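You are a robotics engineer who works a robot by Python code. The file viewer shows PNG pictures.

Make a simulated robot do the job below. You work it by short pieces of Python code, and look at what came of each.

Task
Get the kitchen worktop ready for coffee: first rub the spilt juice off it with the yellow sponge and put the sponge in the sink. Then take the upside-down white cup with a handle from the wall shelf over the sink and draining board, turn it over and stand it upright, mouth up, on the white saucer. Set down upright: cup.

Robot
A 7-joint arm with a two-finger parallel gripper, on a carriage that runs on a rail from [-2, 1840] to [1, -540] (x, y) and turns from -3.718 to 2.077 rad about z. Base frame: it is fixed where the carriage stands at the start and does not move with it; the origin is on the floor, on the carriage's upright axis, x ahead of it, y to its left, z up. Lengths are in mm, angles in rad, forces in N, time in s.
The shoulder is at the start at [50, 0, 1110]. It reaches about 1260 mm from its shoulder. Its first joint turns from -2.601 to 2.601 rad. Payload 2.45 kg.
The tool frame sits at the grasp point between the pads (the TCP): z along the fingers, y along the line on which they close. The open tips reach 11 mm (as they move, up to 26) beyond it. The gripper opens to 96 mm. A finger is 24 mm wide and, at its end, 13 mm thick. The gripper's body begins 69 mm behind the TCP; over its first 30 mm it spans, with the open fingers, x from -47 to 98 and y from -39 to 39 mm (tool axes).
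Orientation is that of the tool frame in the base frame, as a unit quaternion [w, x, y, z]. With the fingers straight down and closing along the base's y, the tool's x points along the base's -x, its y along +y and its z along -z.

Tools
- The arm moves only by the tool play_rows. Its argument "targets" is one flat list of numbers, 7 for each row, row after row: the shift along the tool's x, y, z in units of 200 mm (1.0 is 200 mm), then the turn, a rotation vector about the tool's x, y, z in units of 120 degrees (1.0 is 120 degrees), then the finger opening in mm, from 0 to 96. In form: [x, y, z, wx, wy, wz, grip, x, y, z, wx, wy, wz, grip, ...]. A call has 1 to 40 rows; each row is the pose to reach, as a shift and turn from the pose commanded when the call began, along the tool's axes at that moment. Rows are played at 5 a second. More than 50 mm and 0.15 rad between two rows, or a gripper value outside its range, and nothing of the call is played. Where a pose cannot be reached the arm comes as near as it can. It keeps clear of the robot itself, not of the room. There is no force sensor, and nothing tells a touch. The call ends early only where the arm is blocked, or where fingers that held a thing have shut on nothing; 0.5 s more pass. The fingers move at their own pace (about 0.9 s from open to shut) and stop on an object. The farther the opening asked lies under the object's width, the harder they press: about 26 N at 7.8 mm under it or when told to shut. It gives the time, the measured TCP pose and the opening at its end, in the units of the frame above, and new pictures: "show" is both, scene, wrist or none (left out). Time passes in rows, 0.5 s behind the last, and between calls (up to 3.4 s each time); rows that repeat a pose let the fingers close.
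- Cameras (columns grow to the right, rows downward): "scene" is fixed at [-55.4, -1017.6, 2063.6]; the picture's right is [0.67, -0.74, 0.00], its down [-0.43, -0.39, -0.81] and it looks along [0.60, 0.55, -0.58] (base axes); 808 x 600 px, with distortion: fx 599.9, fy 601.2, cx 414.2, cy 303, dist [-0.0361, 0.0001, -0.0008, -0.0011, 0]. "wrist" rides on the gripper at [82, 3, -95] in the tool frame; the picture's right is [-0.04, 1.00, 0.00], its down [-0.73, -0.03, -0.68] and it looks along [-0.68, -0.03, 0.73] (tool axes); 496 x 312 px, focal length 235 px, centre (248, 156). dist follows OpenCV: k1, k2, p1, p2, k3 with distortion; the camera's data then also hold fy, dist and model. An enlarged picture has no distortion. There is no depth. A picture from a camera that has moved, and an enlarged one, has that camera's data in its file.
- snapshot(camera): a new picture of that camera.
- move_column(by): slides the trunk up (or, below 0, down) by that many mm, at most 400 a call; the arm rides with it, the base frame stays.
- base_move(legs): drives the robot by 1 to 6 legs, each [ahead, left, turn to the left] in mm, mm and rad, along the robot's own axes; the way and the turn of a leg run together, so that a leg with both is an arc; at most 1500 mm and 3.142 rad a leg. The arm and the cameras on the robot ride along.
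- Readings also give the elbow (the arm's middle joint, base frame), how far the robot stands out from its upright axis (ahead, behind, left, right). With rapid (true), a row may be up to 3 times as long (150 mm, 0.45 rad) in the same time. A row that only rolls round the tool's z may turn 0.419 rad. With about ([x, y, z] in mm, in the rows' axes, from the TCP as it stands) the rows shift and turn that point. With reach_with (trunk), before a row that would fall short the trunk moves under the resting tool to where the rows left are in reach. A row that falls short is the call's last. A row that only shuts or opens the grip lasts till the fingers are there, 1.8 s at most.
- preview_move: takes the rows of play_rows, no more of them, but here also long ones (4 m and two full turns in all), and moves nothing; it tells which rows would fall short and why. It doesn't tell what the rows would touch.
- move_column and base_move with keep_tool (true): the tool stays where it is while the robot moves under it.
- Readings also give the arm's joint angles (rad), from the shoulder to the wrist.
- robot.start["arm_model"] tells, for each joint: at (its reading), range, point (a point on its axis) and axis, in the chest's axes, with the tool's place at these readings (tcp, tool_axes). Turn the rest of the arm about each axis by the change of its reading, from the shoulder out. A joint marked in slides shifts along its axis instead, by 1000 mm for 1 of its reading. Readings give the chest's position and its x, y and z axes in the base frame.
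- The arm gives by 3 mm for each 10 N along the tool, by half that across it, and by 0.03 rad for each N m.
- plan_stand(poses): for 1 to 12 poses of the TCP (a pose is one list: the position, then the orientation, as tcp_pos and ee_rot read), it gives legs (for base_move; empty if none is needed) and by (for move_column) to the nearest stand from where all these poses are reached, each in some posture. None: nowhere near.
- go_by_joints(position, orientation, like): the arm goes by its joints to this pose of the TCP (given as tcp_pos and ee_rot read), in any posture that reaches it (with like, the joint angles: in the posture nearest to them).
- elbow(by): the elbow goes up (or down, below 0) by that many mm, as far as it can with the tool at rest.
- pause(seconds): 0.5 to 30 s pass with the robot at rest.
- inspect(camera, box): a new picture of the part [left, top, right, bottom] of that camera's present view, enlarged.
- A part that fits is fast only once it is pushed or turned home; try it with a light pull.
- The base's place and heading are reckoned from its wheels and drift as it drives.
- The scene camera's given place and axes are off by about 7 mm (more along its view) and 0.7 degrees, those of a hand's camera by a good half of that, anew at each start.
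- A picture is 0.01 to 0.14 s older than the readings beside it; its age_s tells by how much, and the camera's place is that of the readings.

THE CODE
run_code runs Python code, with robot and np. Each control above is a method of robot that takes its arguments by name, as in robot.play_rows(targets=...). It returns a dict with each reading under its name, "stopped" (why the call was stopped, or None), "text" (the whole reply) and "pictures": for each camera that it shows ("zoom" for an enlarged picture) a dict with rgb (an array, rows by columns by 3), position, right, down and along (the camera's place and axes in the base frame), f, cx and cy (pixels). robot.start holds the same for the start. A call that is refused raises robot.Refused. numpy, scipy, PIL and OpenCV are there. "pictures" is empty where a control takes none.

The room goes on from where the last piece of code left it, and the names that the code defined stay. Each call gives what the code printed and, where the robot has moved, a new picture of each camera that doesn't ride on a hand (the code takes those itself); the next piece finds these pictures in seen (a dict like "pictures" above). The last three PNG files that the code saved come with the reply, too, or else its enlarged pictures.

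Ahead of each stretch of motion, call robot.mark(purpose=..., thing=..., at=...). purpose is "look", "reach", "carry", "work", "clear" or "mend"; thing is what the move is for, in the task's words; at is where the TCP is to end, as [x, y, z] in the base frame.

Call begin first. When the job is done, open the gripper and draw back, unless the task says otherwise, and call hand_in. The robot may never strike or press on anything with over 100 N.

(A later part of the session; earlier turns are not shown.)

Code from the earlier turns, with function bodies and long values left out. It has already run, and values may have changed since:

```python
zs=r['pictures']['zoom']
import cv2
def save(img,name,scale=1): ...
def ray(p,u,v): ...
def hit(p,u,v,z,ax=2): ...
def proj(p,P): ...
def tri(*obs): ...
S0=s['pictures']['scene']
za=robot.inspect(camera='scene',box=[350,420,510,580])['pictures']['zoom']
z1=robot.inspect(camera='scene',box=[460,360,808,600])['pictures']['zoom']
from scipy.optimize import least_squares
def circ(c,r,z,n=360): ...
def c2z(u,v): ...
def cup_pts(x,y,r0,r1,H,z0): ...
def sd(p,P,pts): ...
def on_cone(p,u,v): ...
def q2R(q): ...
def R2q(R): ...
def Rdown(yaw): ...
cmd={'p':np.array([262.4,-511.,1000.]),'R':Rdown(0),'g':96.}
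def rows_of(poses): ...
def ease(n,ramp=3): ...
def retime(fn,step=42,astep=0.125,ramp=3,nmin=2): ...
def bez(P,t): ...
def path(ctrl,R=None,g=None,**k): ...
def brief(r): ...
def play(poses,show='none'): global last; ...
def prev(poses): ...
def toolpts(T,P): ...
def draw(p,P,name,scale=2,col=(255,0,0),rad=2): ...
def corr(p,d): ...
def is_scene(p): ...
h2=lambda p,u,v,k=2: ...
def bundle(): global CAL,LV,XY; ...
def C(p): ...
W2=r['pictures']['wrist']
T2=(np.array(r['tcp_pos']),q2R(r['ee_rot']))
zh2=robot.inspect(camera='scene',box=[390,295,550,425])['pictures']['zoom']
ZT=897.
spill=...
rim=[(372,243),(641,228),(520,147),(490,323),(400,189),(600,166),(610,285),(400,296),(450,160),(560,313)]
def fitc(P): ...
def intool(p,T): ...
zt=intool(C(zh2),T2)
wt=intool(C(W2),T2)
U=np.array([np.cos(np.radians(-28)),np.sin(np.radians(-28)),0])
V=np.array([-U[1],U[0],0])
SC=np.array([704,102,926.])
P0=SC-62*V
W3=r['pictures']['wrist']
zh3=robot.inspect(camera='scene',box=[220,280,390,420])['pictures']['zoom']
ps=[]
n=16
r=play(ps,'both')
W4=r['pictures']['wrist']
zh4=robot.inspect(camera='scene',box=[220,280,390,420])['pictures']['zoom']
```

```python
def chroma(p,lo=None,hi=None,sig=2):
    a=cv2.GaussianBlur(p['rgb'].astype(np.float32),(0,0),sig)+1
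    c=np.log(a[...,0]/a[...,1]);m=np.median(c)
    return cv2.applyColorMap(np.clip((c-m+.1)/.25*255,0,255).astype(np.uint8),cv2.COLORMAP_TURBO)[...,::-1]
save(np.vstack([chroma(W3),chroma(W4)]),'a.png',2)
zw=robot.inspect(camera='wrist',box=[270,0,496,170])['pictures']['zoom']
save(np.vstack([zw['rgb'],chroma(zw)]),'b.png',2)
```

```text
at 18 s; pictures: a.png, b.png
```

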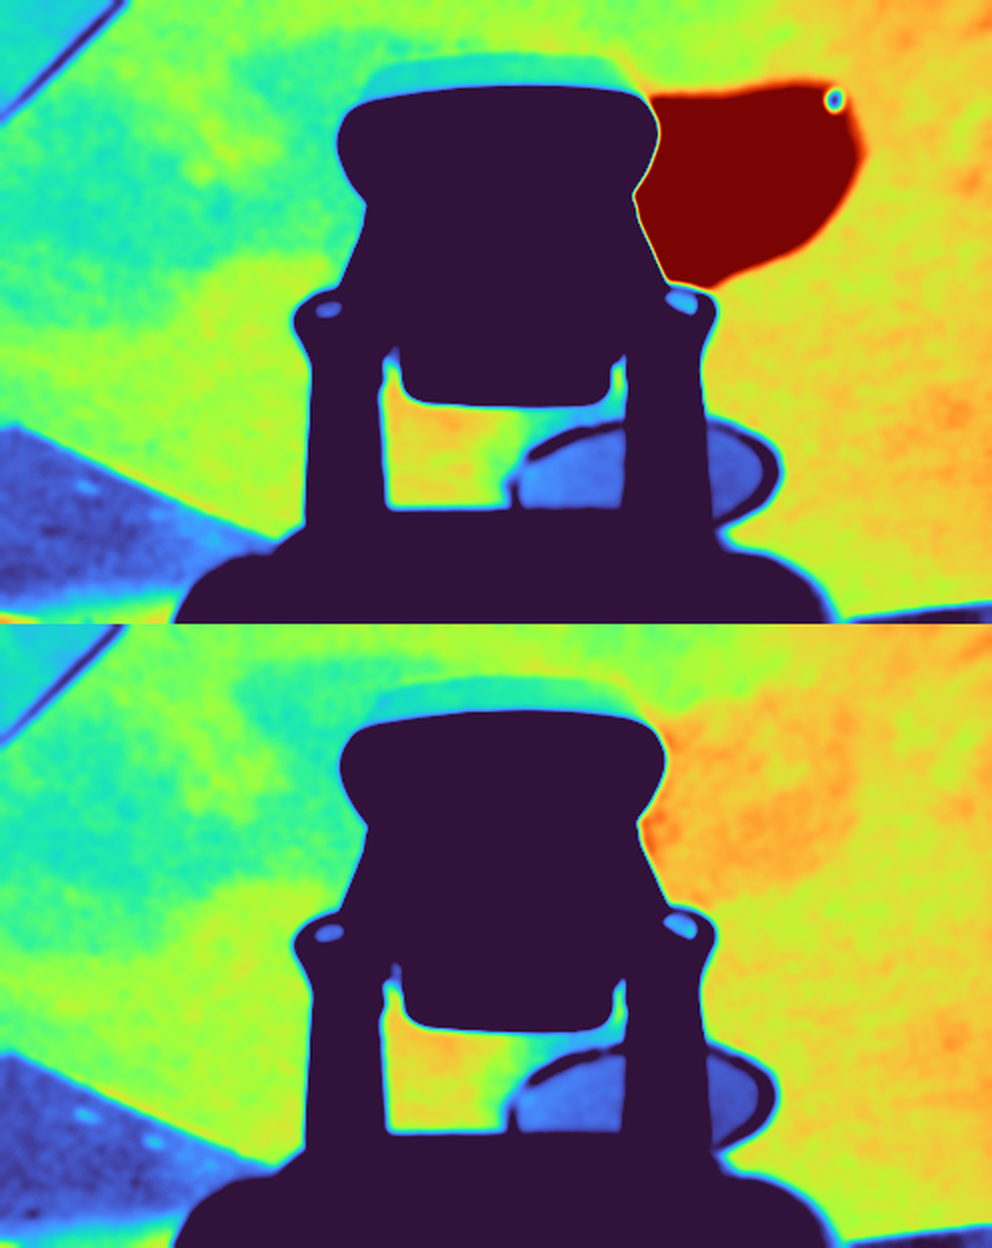

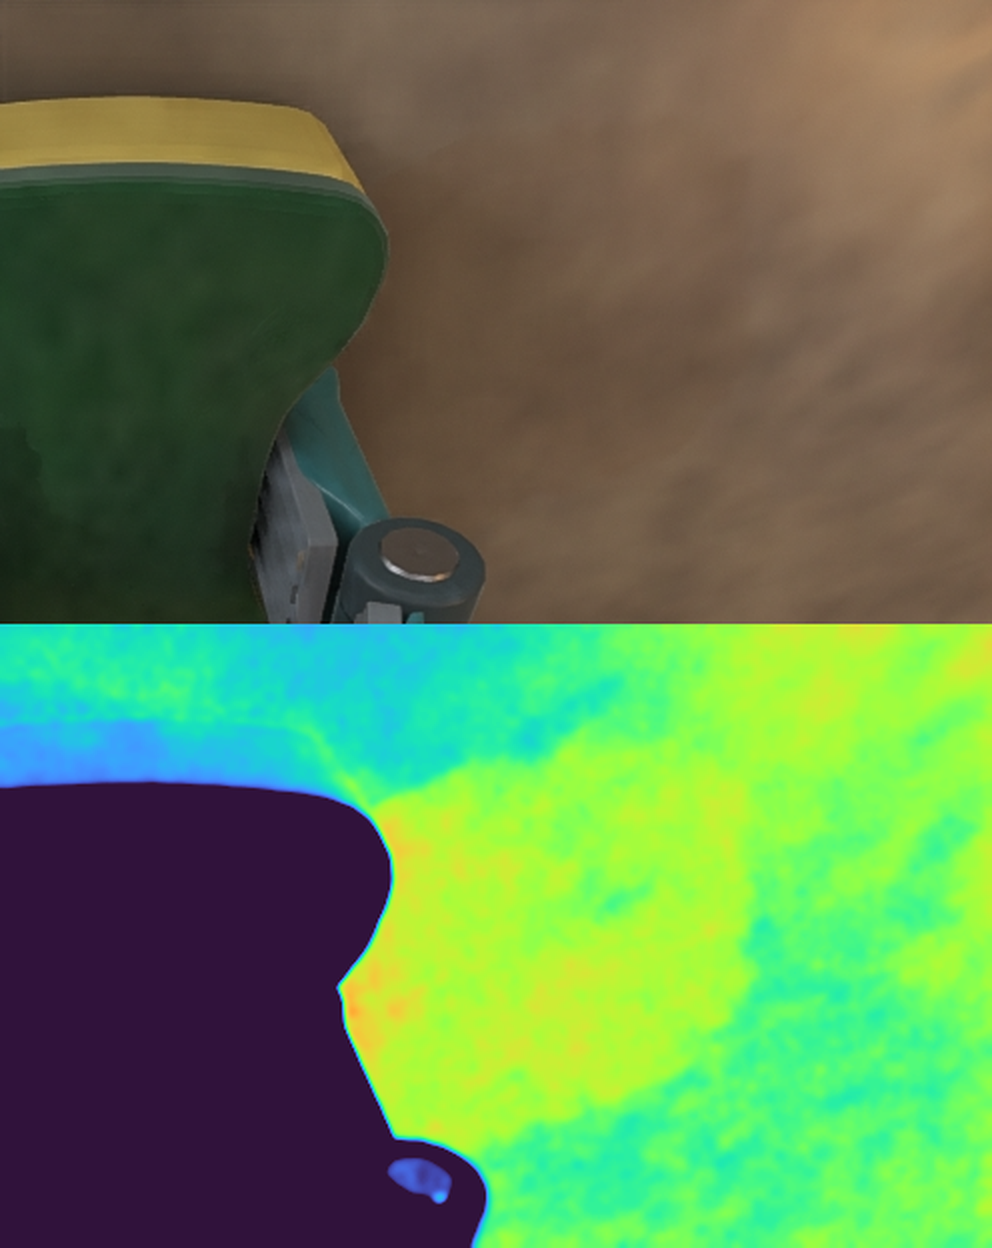

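```python
SC[2]=925
robot.mark(purpose='work',thing='spilt juice',at=list(SC-62*V))
ps=[]
for i in range(1,2*n+1):
    a=2*np.pi*i/n
    ps.append((SC+V*(-4-58*np.cos(a))+U*(-6*np.sin(a)),Rdown(-28),44))
r=play(ps,'both');W5=r['pictures']['wrist'];T5=(np.array(r['tcp_pos']),q2R(r['ee_rot']))
save(np.vstack([W5['rgb'],chroma(W5)]),'a.png',2)
zw=robot.inspect(camera='wrist',box=[270,0,496,170])['pictures']['zoom']
save(np.vstack([zw['rgb'],chroma(zw)]),'b.png',2)
```

```text
stopped None
time_s 24.7
tcp_pos [675.5, 48.4, 926.2]
ee_rot [0.004, 0.241, 0.971, 0.002]
opening 46.3
joint angles [-0.075, 1.623, 0.087, 0.08, 0.003, -1.616, 0.562]
chest position [-0.6, -0.0, 1110.6]
robot x, y, heading [-1.0, 1.7, 0.0]
err [0.607 1.143 1.2  ] [ 0.111 -0.5    0.122]
at 25 s; pictures: scene, a.png, b.png
```

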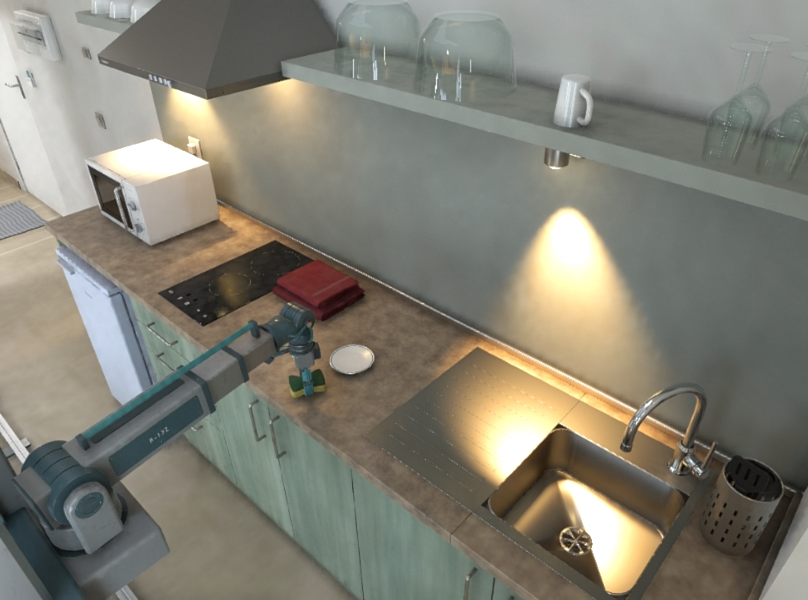

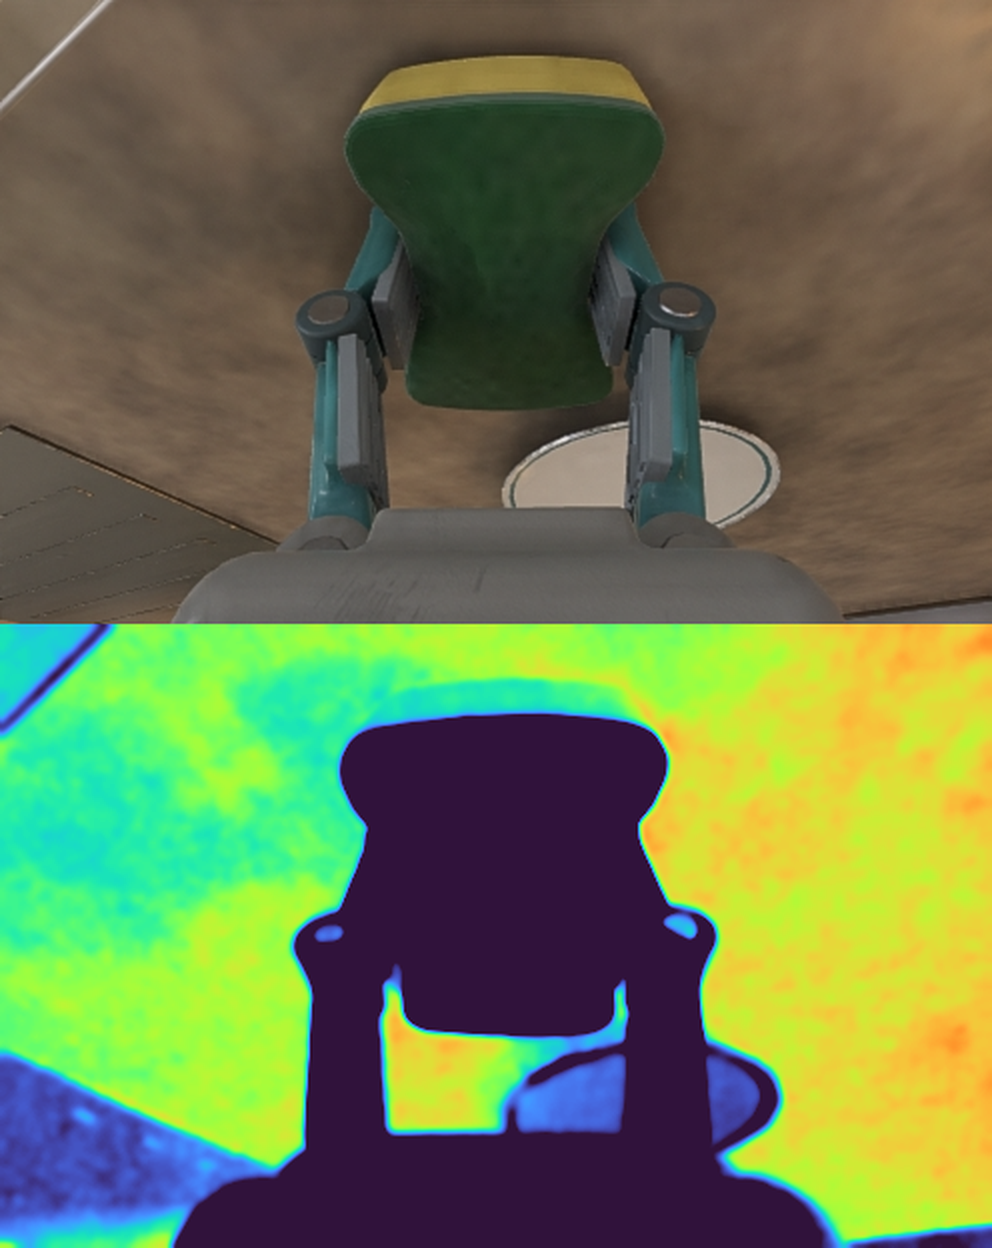

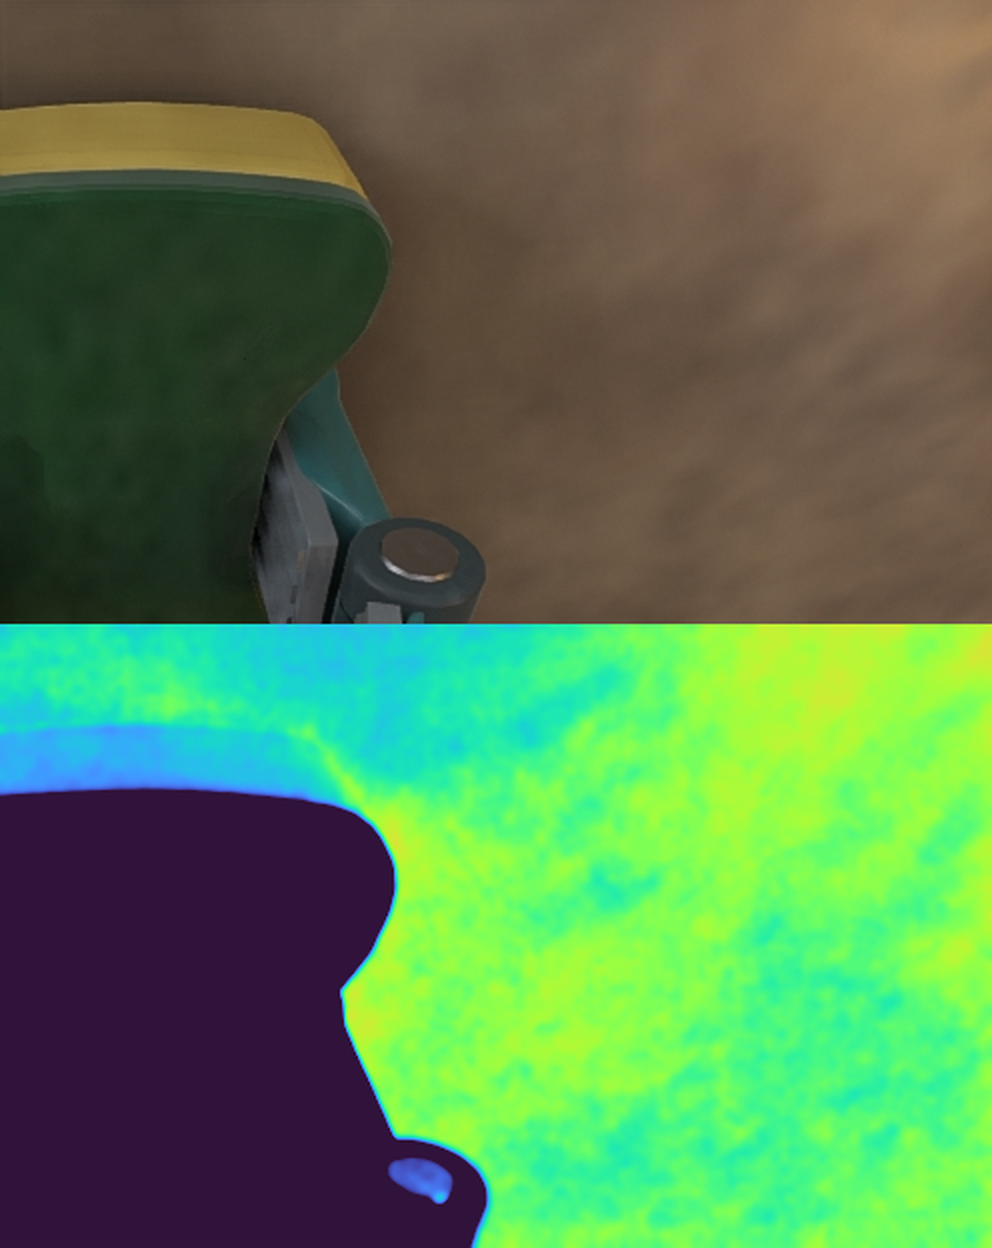

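```python
gx,gy=np.meshgrid(np.arange(640,780,1.),np.arange(30,190,1.));G=np.stack([gx.ravel(),gy.ravel(),np.full(gx.size,ZT)],1)
def rect(p):
    uv=proj(C(p),G).astype(np.float32)-.5
    return cv2.remap(cv2.GaussianBlur(p['rgb'].astype(np.float32),(0,0),1),uv[:,0].reshape(gx.shape),uv[:,1].reshape(gx.shape),cv2.INTER_LINEAR)+1
a3=rect(W3);ch=lambda a:np.log(a[...,0]/a[...,1])
M=(ch(a3)>np.median(ch(a3)[ch(a3)>0.05])+.07).astype(np.uint8);M=cv2.morphologyEx(M,cv2.MORPH_CLOSE,np.ones((11,11)))
ok=cv2.erode((ch(a3)>0.12).astype(np.uint8)|M,np.ones((15,15)))>0
ins=(cv2.erode(M,np.ones((5,5)))>0)&ok;outs=(cv2.dilate(M,np.ones((41,41)))>0)&~(cv2.dilate(M,np.ones((5,5)))>0)&ok
def tint(p,ins=ins,outs=outs):
    a=rect(p);m=ins|outs;x=(gx[m]-700)/50;y=(gy[m]-100)/50
    A=np.stack([ins[m],np.ones(m.sum()),x,y,x*y,x*x,y*y,np.log(a[...,1])[m]],1)
    return [round(float(np.linalg.lstsq(A,c[m],rcond=None)[0][0]),4) for c in (ch(a),np.log(a[...,0]/a[...,2]))]
for p in (W3,W4,W5,zw): print(tint(p))
```

```text
[0.1694, 0.3904]
[0.0072, 0.0223]
[0.0025, 0.0137]
[0.008, 0.0202]
at 25 s; pictures: none, as the robot has not moved
```

```python
ims=[robot.snapshot(camera='wrist')['pictures']['wrist'] for _ in range(6)]
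Wm=dict(ims[0]);Wm['rgb']=np.mean([i['rgb'] for i in ims],0)
print(tint(Wm),[tint(i) for i in ims])
def vis(p):
    a=rect(p);c=np.log(a[...,0]/a[...,2]);m=np.median(c[outs]);c2=ch(a);m2=np.median(c2[outs])
    f=lambda x:cv2.applyColorMap(np.clip(x*255,0,255).astype(np.uint8),cv2.COLORMAP_TURBO)[...,::-1]
    return np.vstack([a,f((c-m+.1)/.25),f((c2-m2+.05)/.12)])
mk=np.zeros((gx.shape[0]*3,gx.shape[1],3));mk[:gx.shape[0],:,0]=ins*255;mk[:gx.shape[0],:,1]=outs*255
save(np.hstack([vis(W3),vis(W4),vis(Wm),mk]),'a.png',2.5)
```

```text
[0.0026, 0.0126] [[0.0033, 0.0137], [0.002, 0.012], [0.0027, 0.0137], [0.0029, 0.0131], [0.0015, 0.0109], [0.002, 0.0122]]
at 25 s; pictures: a.png
```

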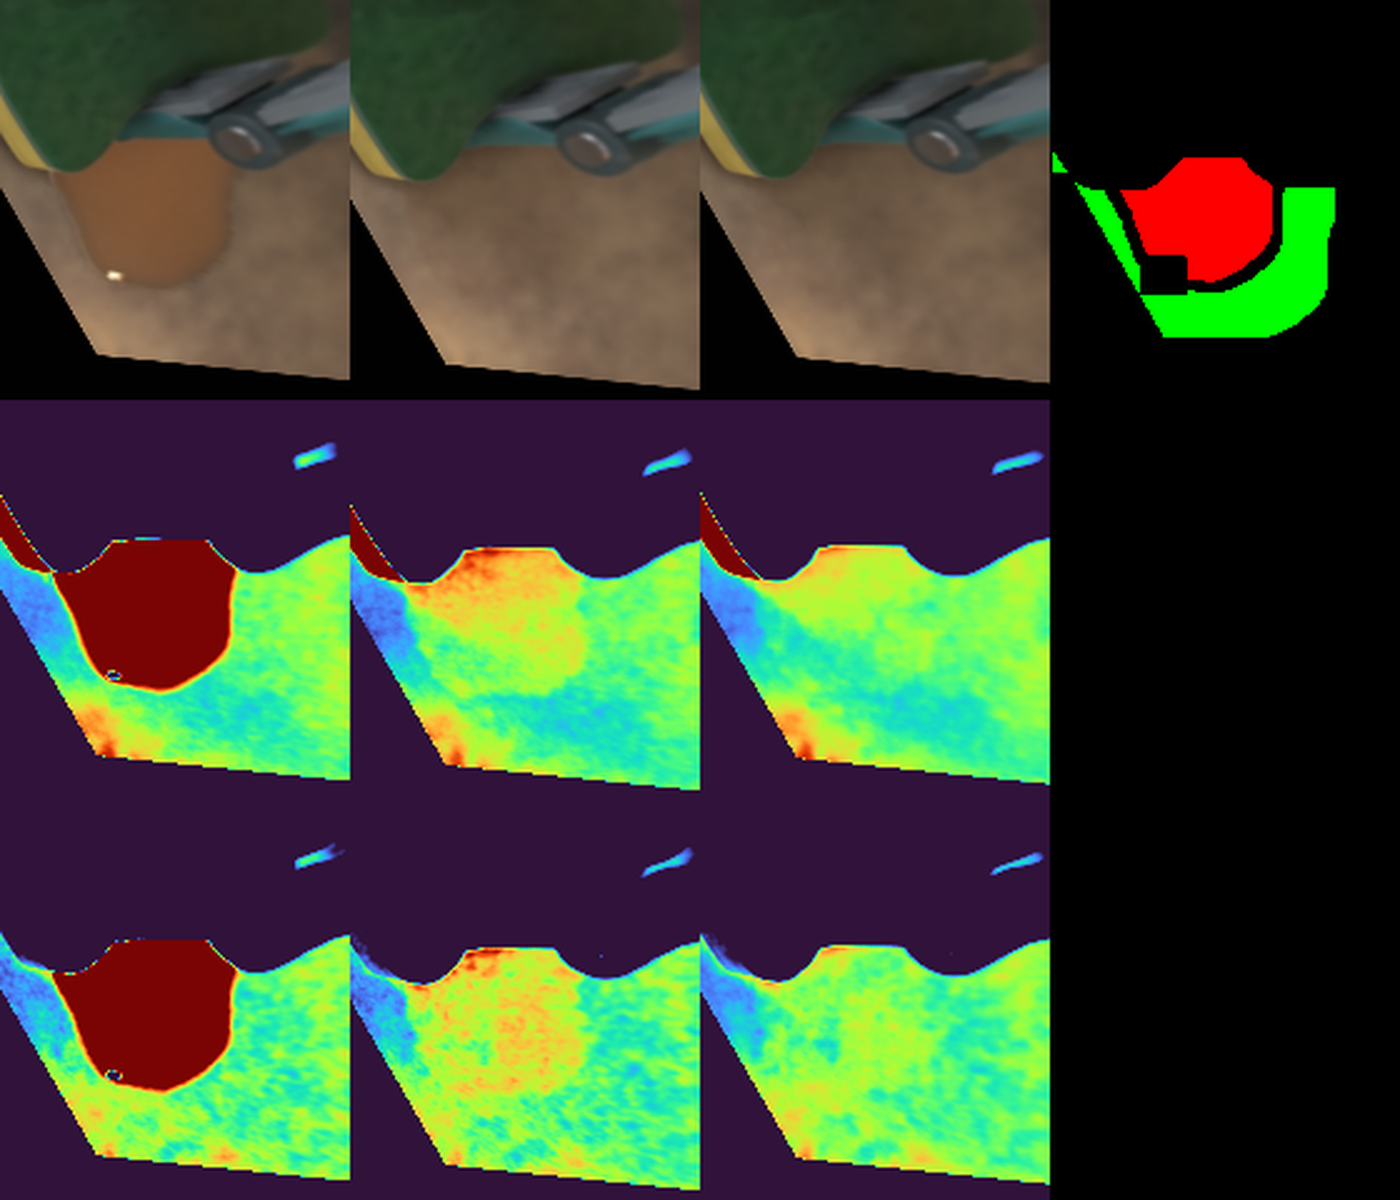

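```python
SC[2]=923.5
robot.mark(purpose='work',thing='spilt juice',at=list(SC-62*V))
ps=[]
for i in range(1,n+1):
    a=2*np.pi*i/n
    ps.append((SC+V*(-4-58*np.cos(a))+U*(5*np.sin(a)),Rdown(-28),41))
r=play(ps,'both');W6=r['pictures']['wrist'];T6=(np.array(r['tcp_pos']),q2R(r['ee_rot']))
ims=[robot.snapshot(camera='wrist')['pictures']['wrist'] for _ in range(4)]
Wn=dict(ims[0]);Wn['rgb']=np.mean([i['rgb'] for i in ims],0)
print(tint(Wn))
save(np.hstack([vis(W3),vis(W4),vis(Wm),vis(Wn)]),'a.png',2.5)
print('sink',[hit(C(S0),u/2,v/2,899) for u,v in [(965,1010),(1118,848),(1382,992)]],hit(C(za),595,320,899))
print('drain',[hit(C(z1),264,433,z) for z in (700,720,740,760,780)])
print('floor corner',[hit(C(z1),u,v,x,0) for u,v,x in [(330,335,1015),(330,335,1020)]],hit(C(z1),140,322,-565,1))
print('tap',hit(C(z1),497,268,899),[hit(C(z1),376,225,z) for z in (1030,1060,1090)])
```

```text
stopped None
time_s 28.3
tcp_pos [675.1, 48.4, 926.2]
ee_rot [0.001, 0.24, 0.971, 0.001]
opening 42.9
joint angles [-0.077, 1.623, 0.087, 0.08, 0.002, -1.62, 0.56]
chest position [-0.8, 0.1, 1110.6]
robot x, y, heading [-1.0, 1.7, 0.0]
err [0.207 1.143 2.7  ] [ 0.083 -0.139  0.233]
[0.0003, 0.0088]
sink [array([ 687.277, -555.102,  899.   ]), array([1024.429, -555.973,  899.   ]), array([1027.843, -908.79 ,  899.   ])] [ 684.638 -553.86   899.   ]
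drain [array([ 883.67 , -720.698,  700.   ]), array([ 869.887, -724.985,  720.   ]), array([ 856.105, -729.273,  740.   ]), array([ 842.322, -733.56 ,  760.   ]), array([ 828.539, -737.848,  780.   ])]
floor corner [array([1015.   , -725.004,  747.221]), array([1020.   , -723.66 ,  741.076])] [ 853.815 -565.     789.625]
tap [1090.05  -852.451  899.   ] [array([ 934.427, -760.149, 1030.   ]), array([ 905.67 , -767.489, 1060.   ]), array([ 876.912, -774.83 , 1090.   ])]
at 28 s; pictures: scene, a.png
```

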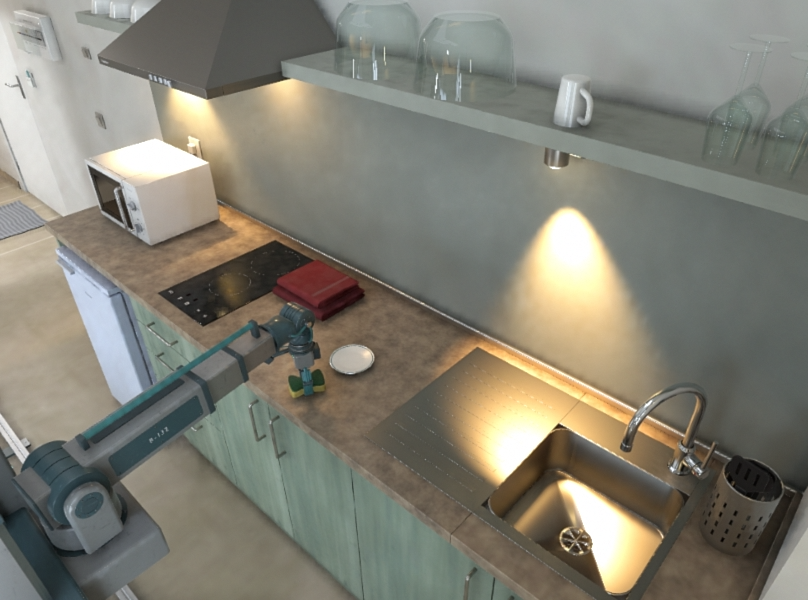

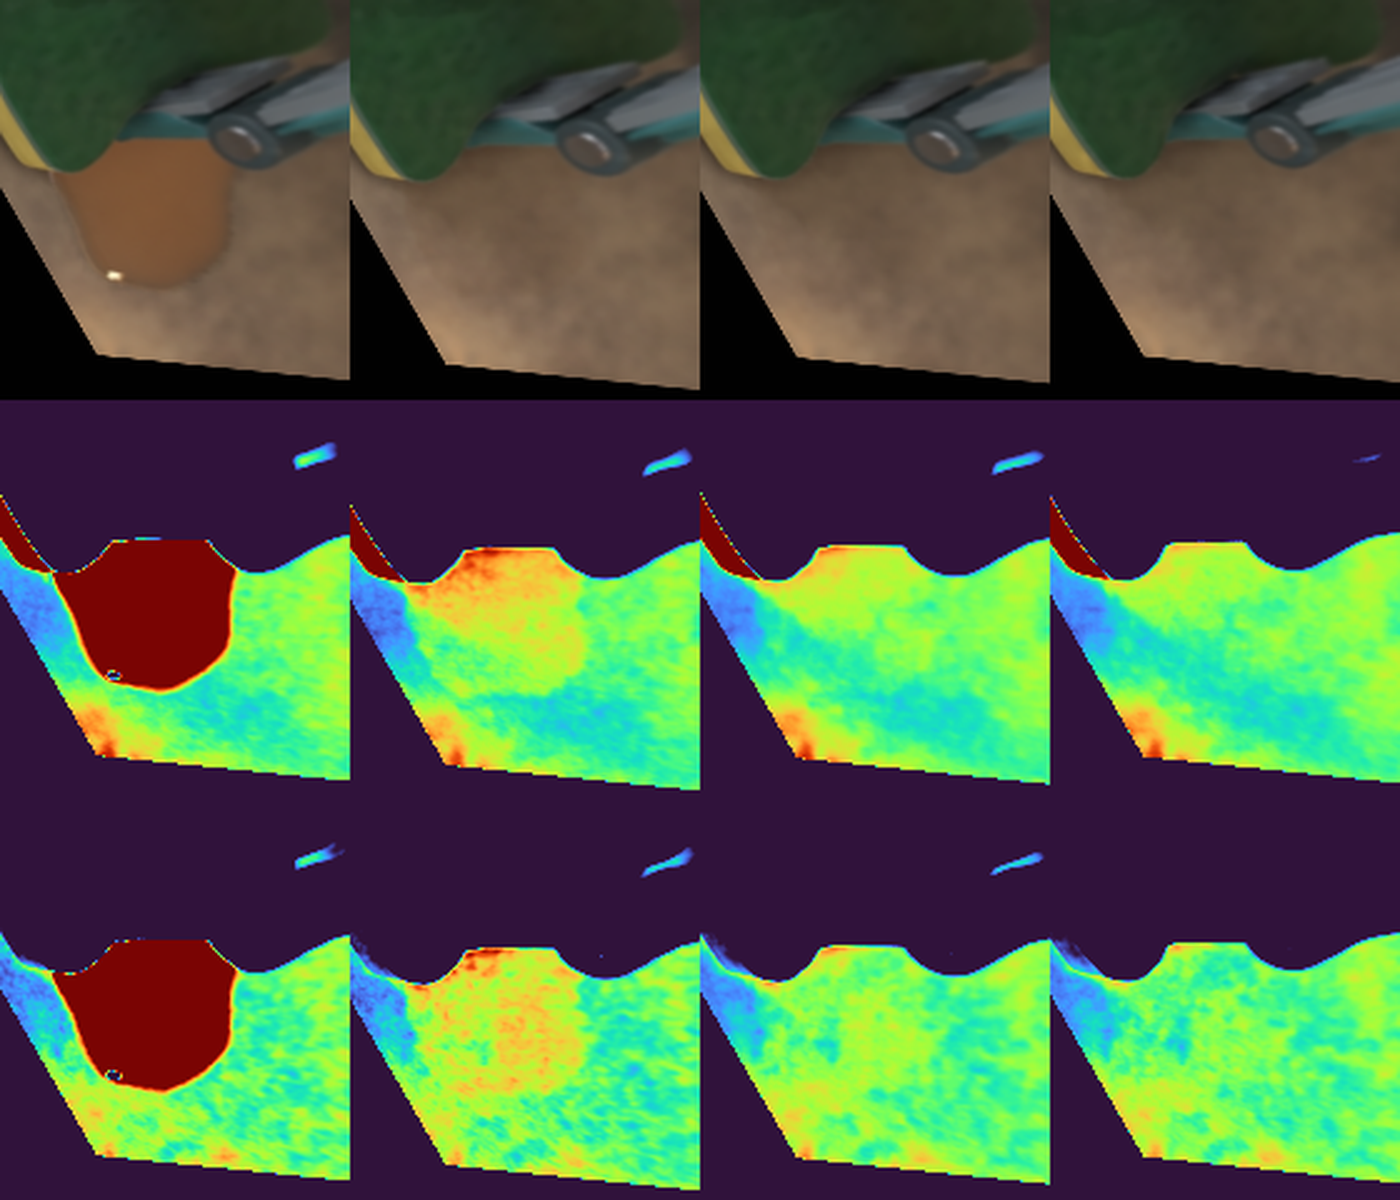

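```python
robot.mark(purpose='carry',thing='yellow sponge',at=[835,-660,773])
ps=path([cmd['p']+[0,0,70],[720,-30,1010],[825,-170,1005]],Rdown(-10),step=45,ramp=2)
r=play(ps,'wrist');W7=r['pictures']['wrist'];T7=(np.array(r['tcp_pos']),q2R(r['ee_rot']))
zs2=robot.inspect(camera='scene',box=[270,320,400,420])['pictures']['zoom']
save(np.hstack([zs2['rgb'],chroma(zs2,sig=3)]),'a.png');save(W7['rgb'],'b.png',3)
```

```text
stopped None
time_s 30.5
tcp_pos [822.9, -172.2, 1003.9]
ee_rot [0.002, 0.089, 0.996, 0.001]
opening 43.6
joint angles [0.218, 1.709, 0.173, 0.166, 0.002, -1.707, -0.042]
chest position [-0.5, -0.1, 1110.6]
robot x, y, heading [-1.0, 1.7, 0.0]
err [-2.1 -2.2 -1.1] [ 0.094 -0.238 -0.212]
at 30 s; pictures: scene, a.png, b.png
```

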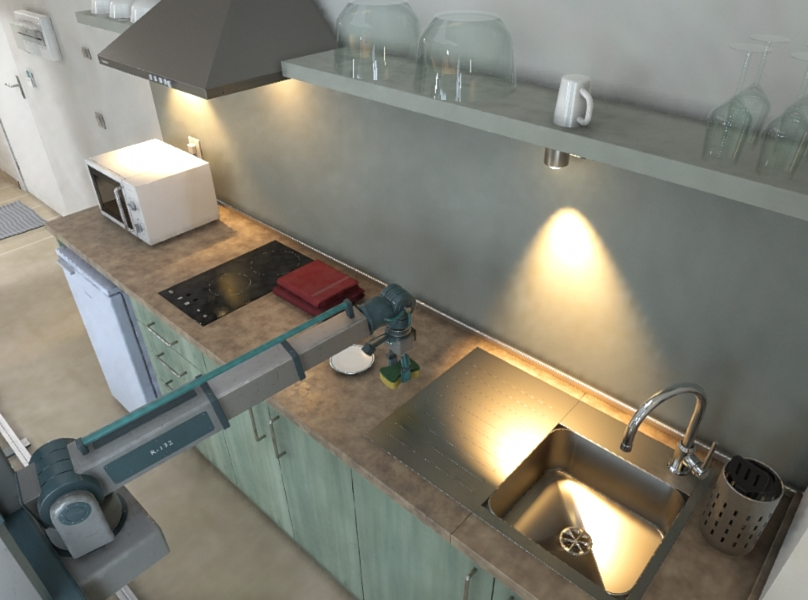

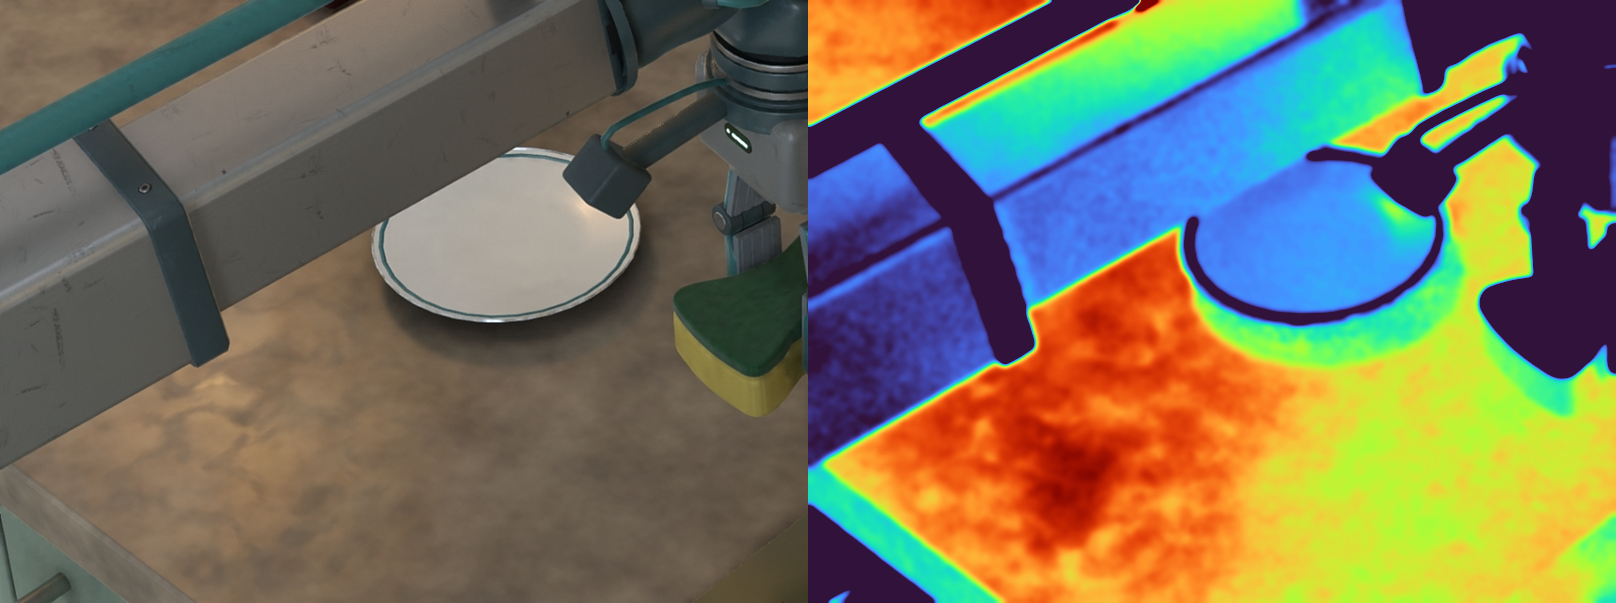

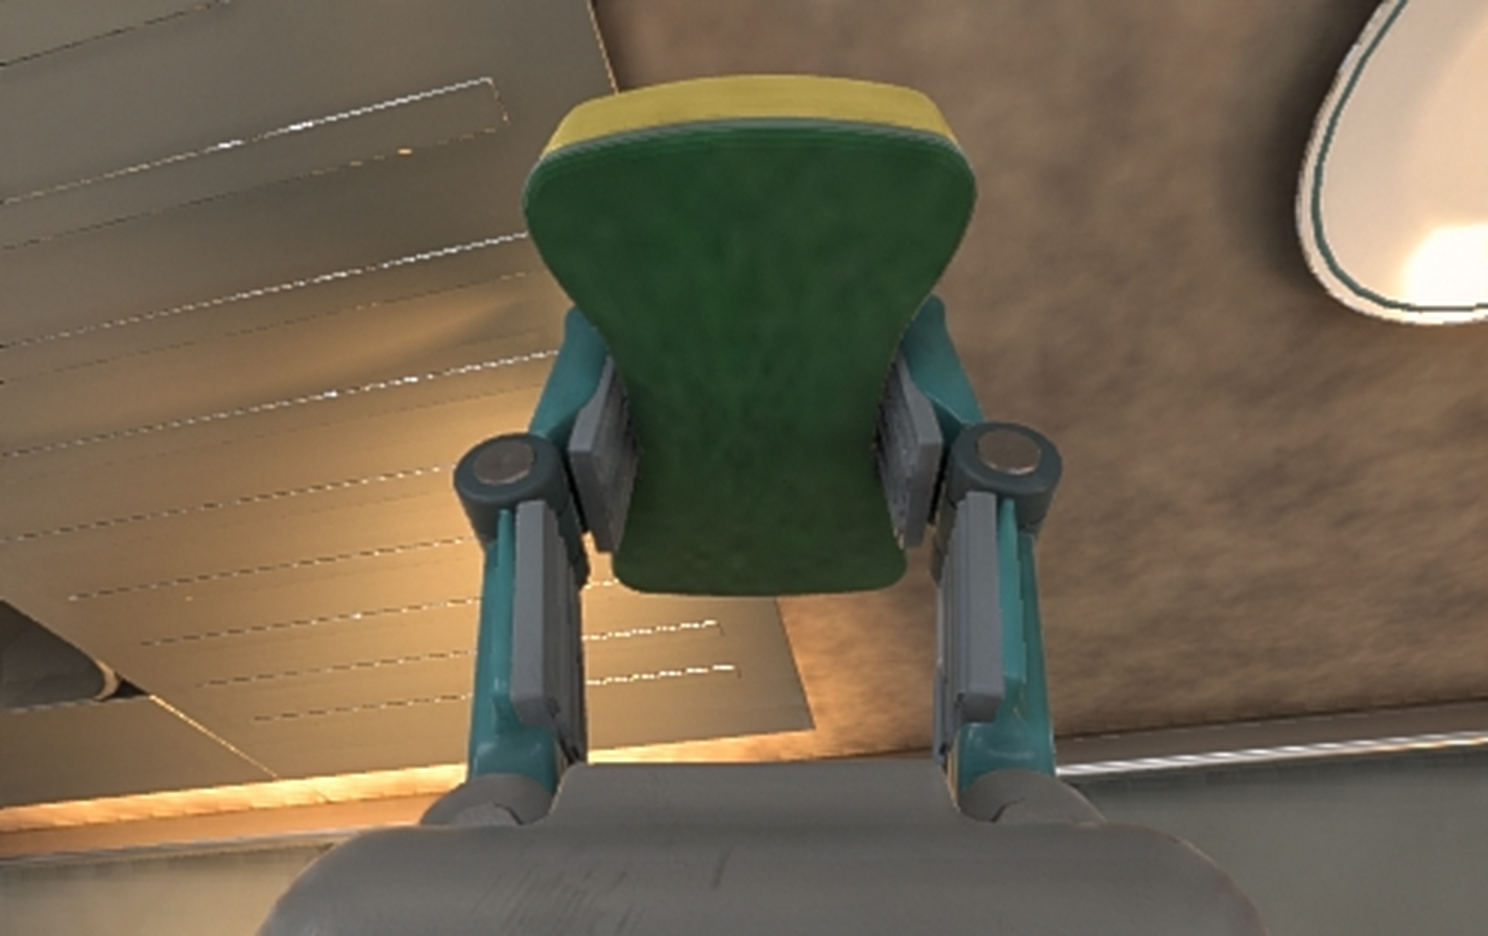

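```python
zh7=robot.inspect(camera='scene',box=[320,275,470,395])['pictures']['zoom']
r=robot.base_move(legs=[[0,-480,0]]);brief(r)
W8=robot.snapshot(camera='wrist')['pictures']['wrist'];T8=(np.array(r['tcp_pos']),q2R(r['ee_rot']));J8=r['joint angles']
zs2=robot.inspect(camera='scene',box=[270,320,400,420])['pictures']['zoom']
save(np.hstack([zs2['rgb'],chroma(zs2,sig=3)]),'a.png');save(W8['rgb'],'b.png',3)
zh8=robot.inspect(camera='scene',box=[480,360,680,540])['pictures']['zoom'];save(zh8['rgb'],'h.png',2)
```

```text
stopped None
time_s 33.6
tcp_pos [825.7, -651.0, 1003.1]
ee_rot [-0.001, 0.085, 0.996, -0.001]
opening 43.6
joint angles [0.218, 1.709, 0.173, 0.168, -0.002, -1.71, -0.04]
chest position [0.1, -484.3, 1109.1]
robot x, y, heading [0.4, -488.1, 0.007]
at 34 s; pictures: scene, a.png, b.png, h.png
```

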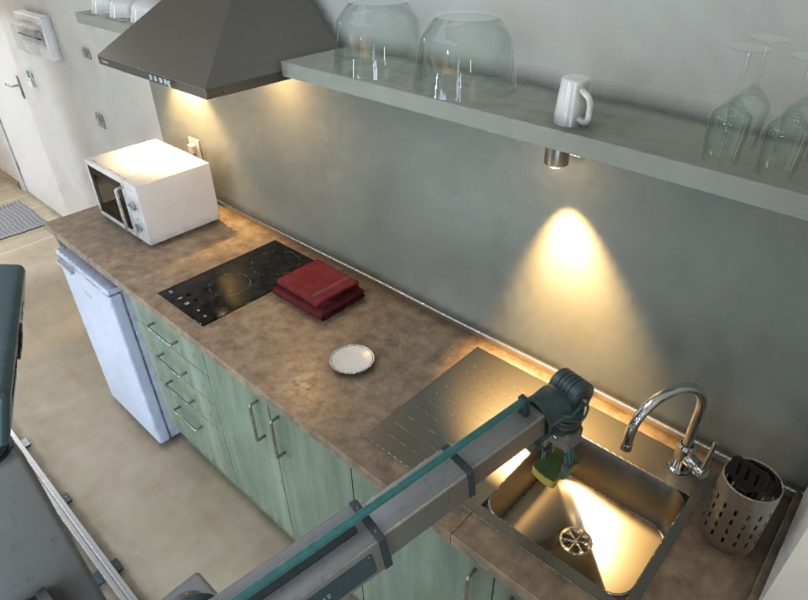

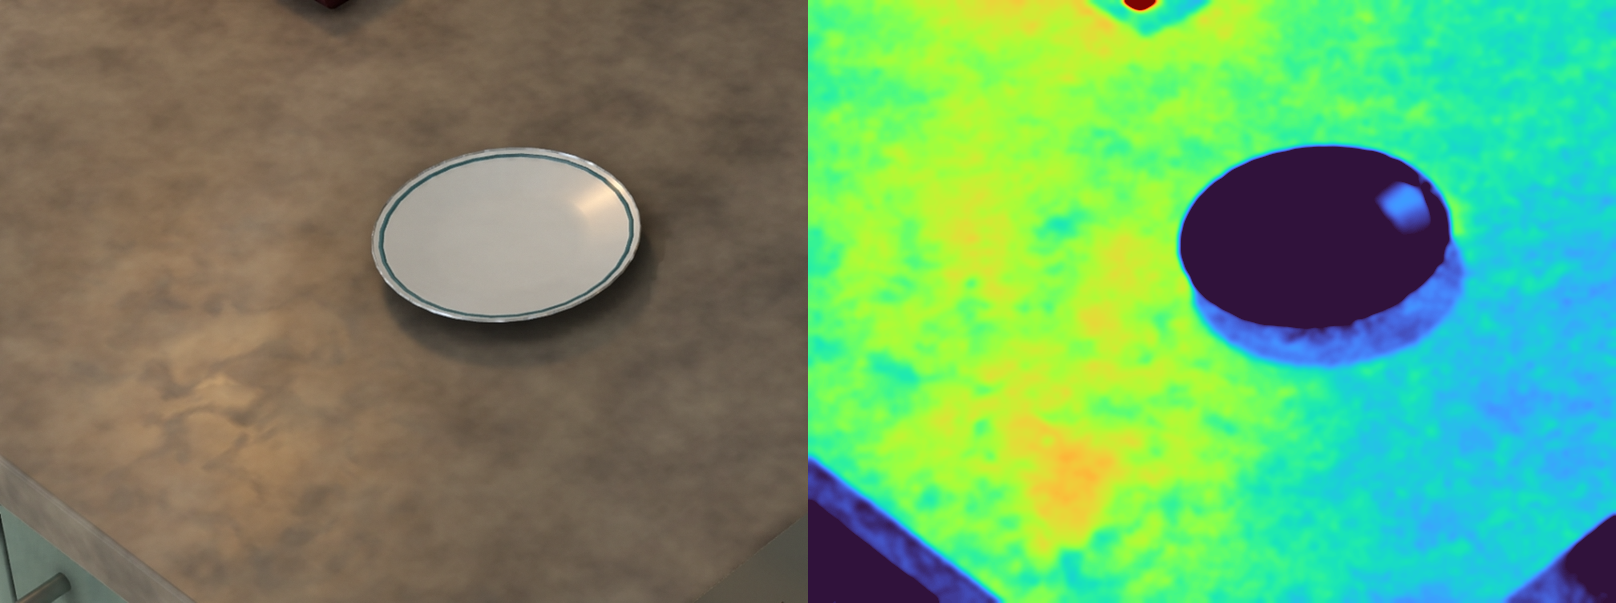

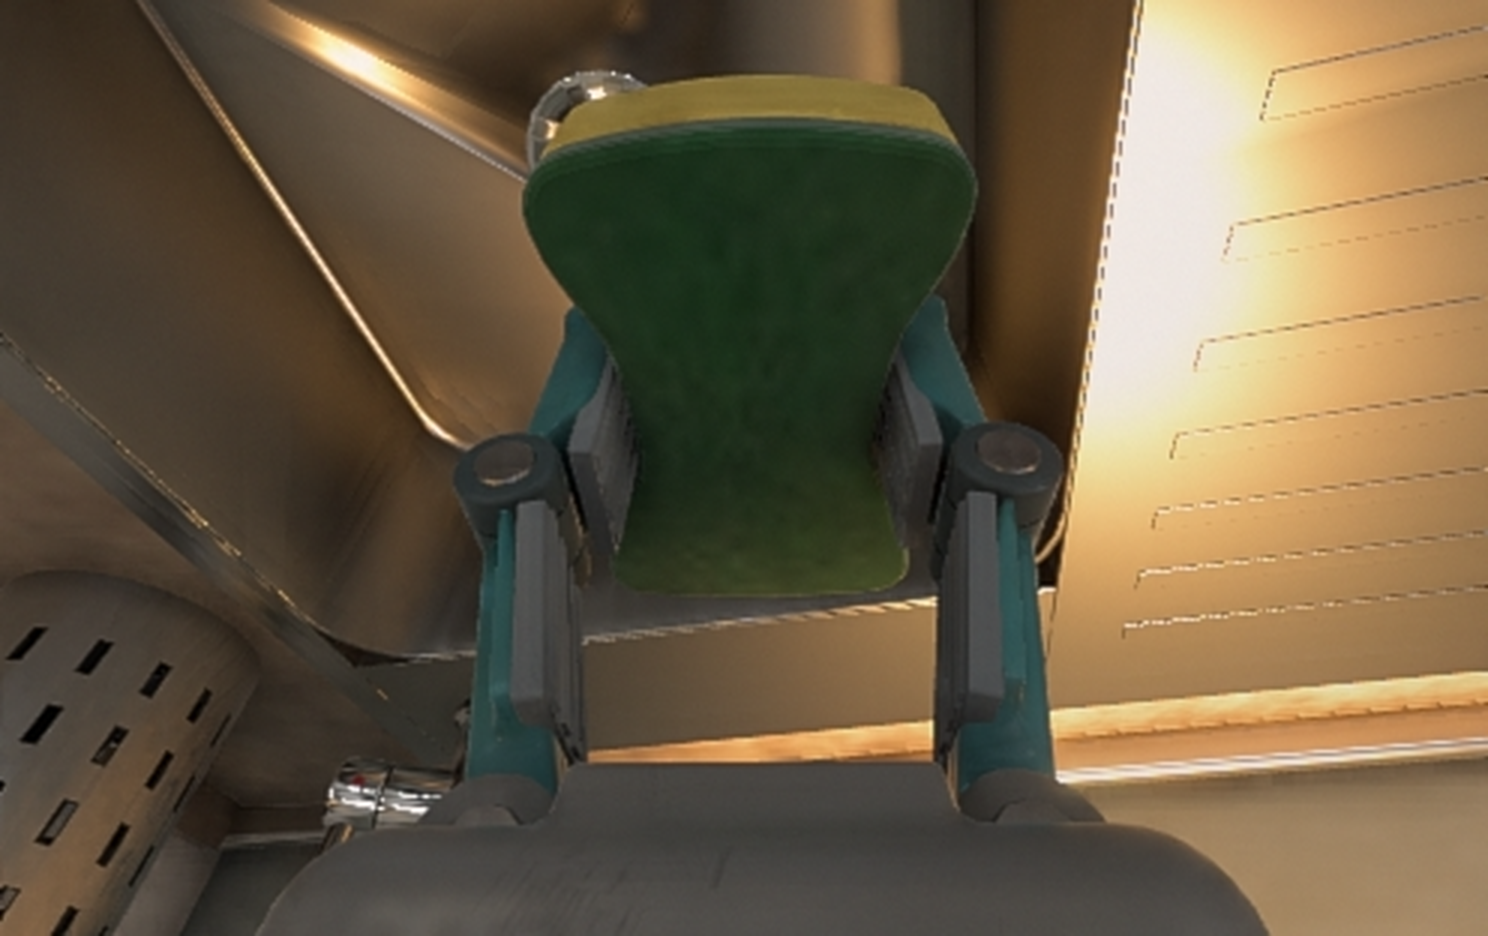

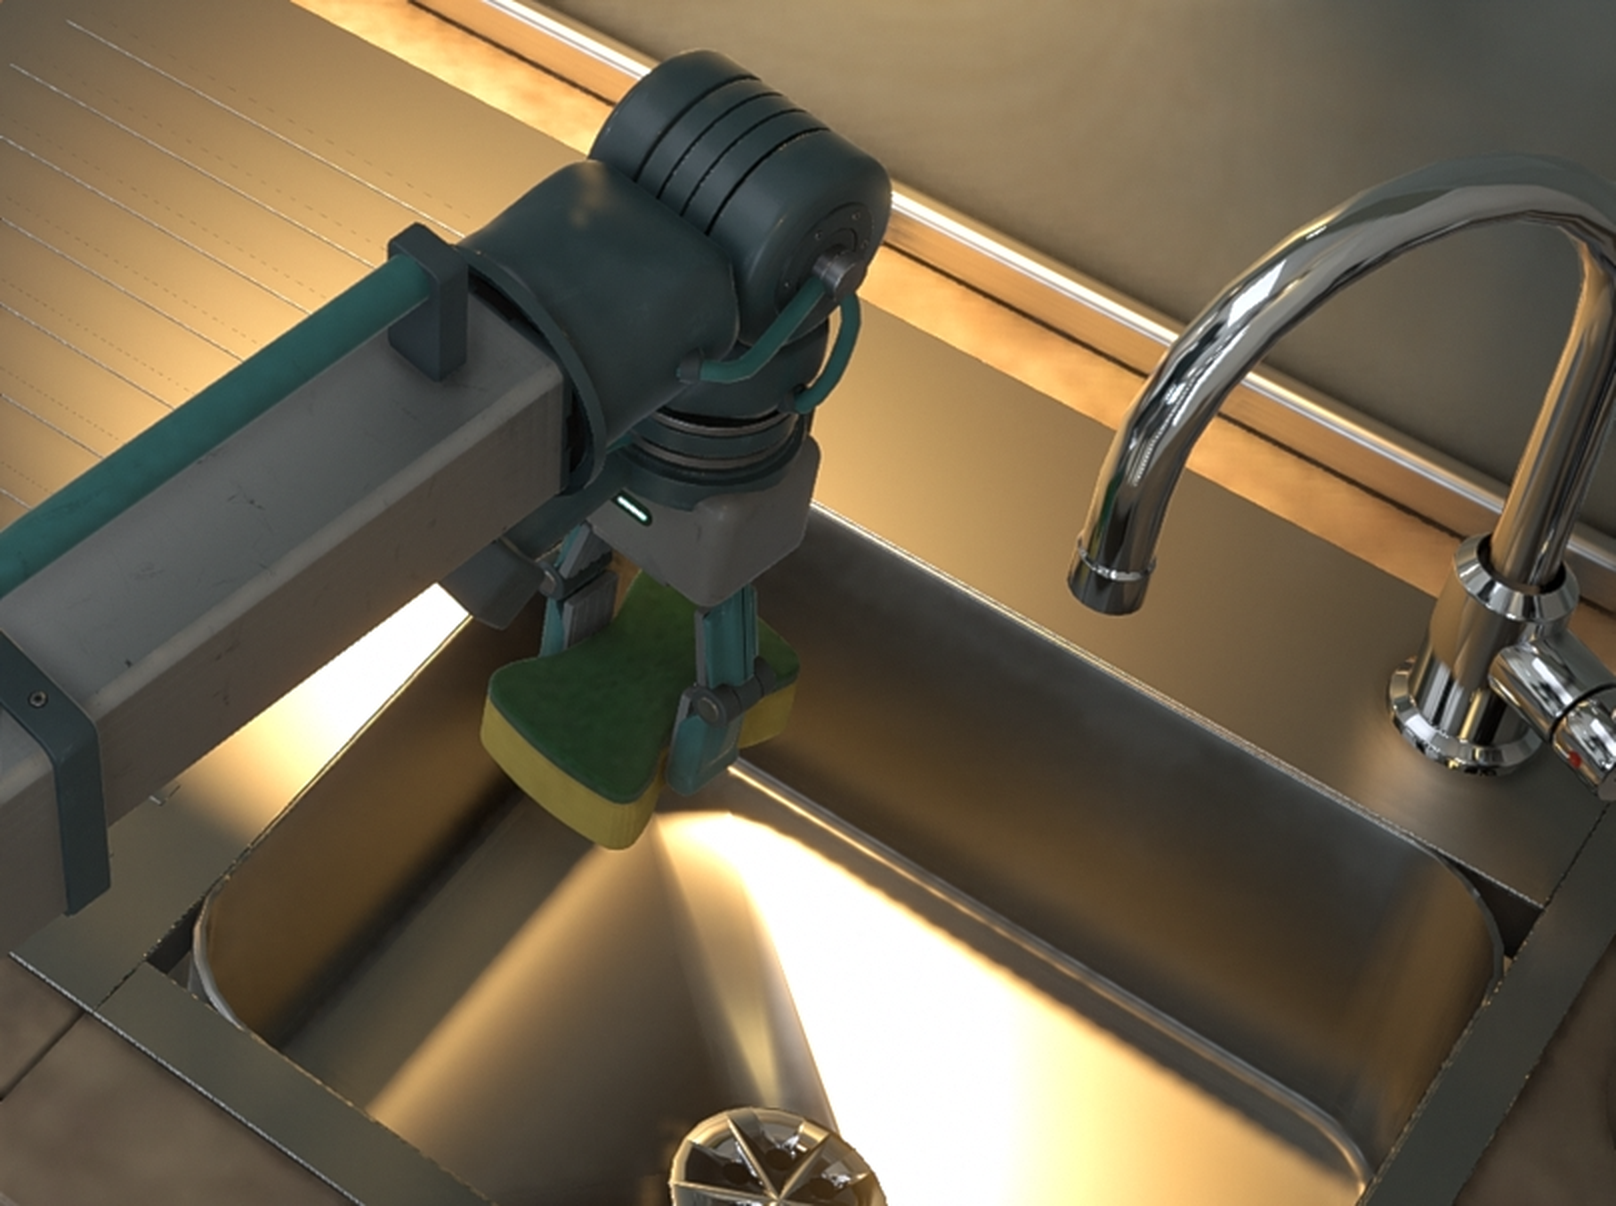

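```python
for u,v in [(1125,625),(1140,574),(1156,510),(1177,435),(1201,342),(1233,226),(1274,72),(1056,589),(352,665)]: print(hit(C(W8),u/3,v/3,899.8))
ds=[(228,425),(240,406),(262,401),(288,415),(301,440),(290,461),(268,466),(240,452)]
dw=[(527,150),(535,110),(560,83),(600,70),(640,79)]
def rs(q):
    P=np.array([hit(C(z1),u,v,q[2]) for u,v in ds]+[hit(C(W8),u/3,v/3,q[2]) for u,v in dw]);return np.hypot(P[:,0]-q[0],P[:,1]-q[1])-q[3]
f=least_squares(rs,[856,-730,740,40]);print(f.x,f.fun)
# saucer rim from several views
sw7=[(1380,2),(1340,70),(1310,140),(1297,215),(1310,270),(1350,307),(1420,325),(1480,322)]
sw3=[(756,740),(775,700),(820,668),(880,643),(935,631),(1060,627),(1120,645),(1165,680),(1174,712),(1160,745),(1100,785)]
def rs(q):
    P=np.array([hit(C(zs),u,v,q[2]) for u,v in rim]+[hit(C(W7),u/3,v/3,q[2]) for u,v in sw7]+[hit(C(W3),u/3,v/3,q[2]) for u,v in sw3]);return np.hypot(P[:,0]-q[0],P[:,1]-q[1])-q[3]
f=least_squares(rs,[834,32,915,66]);print(f.x,f.fun)
```

```text
[1063.343 -517.308  899.8  ]
[1024.06 -516.68  899.8 ]
[ 982.403 -517.123  899.8  ]
[ 942.265 -516.754  899.8  ]
[ 901.762 -517.031  899.8  ]
[ 861.863 -516.724  899.8  ]
[ 821.153 -516.773  899.8  ]
[1028.015 -551.881  899.8  ]
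[1023.61  -904.704  899.8  ]
[ 854.906 -729.428  741.554   39.094] [-0.842 -0.783  1.027 -0.656  0.224  0.049  0.205 -1.009  0.232 -0.25  -0.541  0.588  1.756]
[834.926  34.491 913.242  66.379] [-1.123  0.165  0.657  0.101 -1.239  0.905  0.223 -0.175 -0.805  0.724  0.69  -0.135 -0.445 -0.44  -0.369 -0.886 -0.864 -0.511 -0.127  0.112 -0.107
  0.431  0.324  1.053 -0.116 -0.658  0.008  1.424  1.186]
at 34 s; pictures: none, as the robot has not moved
```

```python
cmd['p']=T8[0].copy();cmd['R']=Rdown(-9.7)
robot.mark(purpose='carry',thing='yellow sponge',at=[838,-651,772])
ps=path([[838,-651,930],[838,-651,772]],step=42,ramp=3)
r=play(ps,'both');W9=r['pictures']['wrist'];save(W9['rgb'],'b.png',2)
z=robot.inspect(camera='scene',box=[470,400,670,580])['pictures']['zoom'];save(z['rgb'],'h.png')
```

```text
stopped None
time_s 35.8
tcp_pos [837.4, -652.8, 773.7]
ee_rot [0.0, 0.085, 0.996, -0.001]
opening 44.1
joint angles [0.216, 1.424, 0.18, 0.175, -0.002, -1.424, -0.038]
chest position [-0.0, -484.5, 1109.2]
robot x, y, heading [0.4, -488.5, 0.007]
err [-0.6 -1.8  1.7] [-0.114  0.01  -0.056]
at 36 s; pictures: scene, b.png, h.png
```

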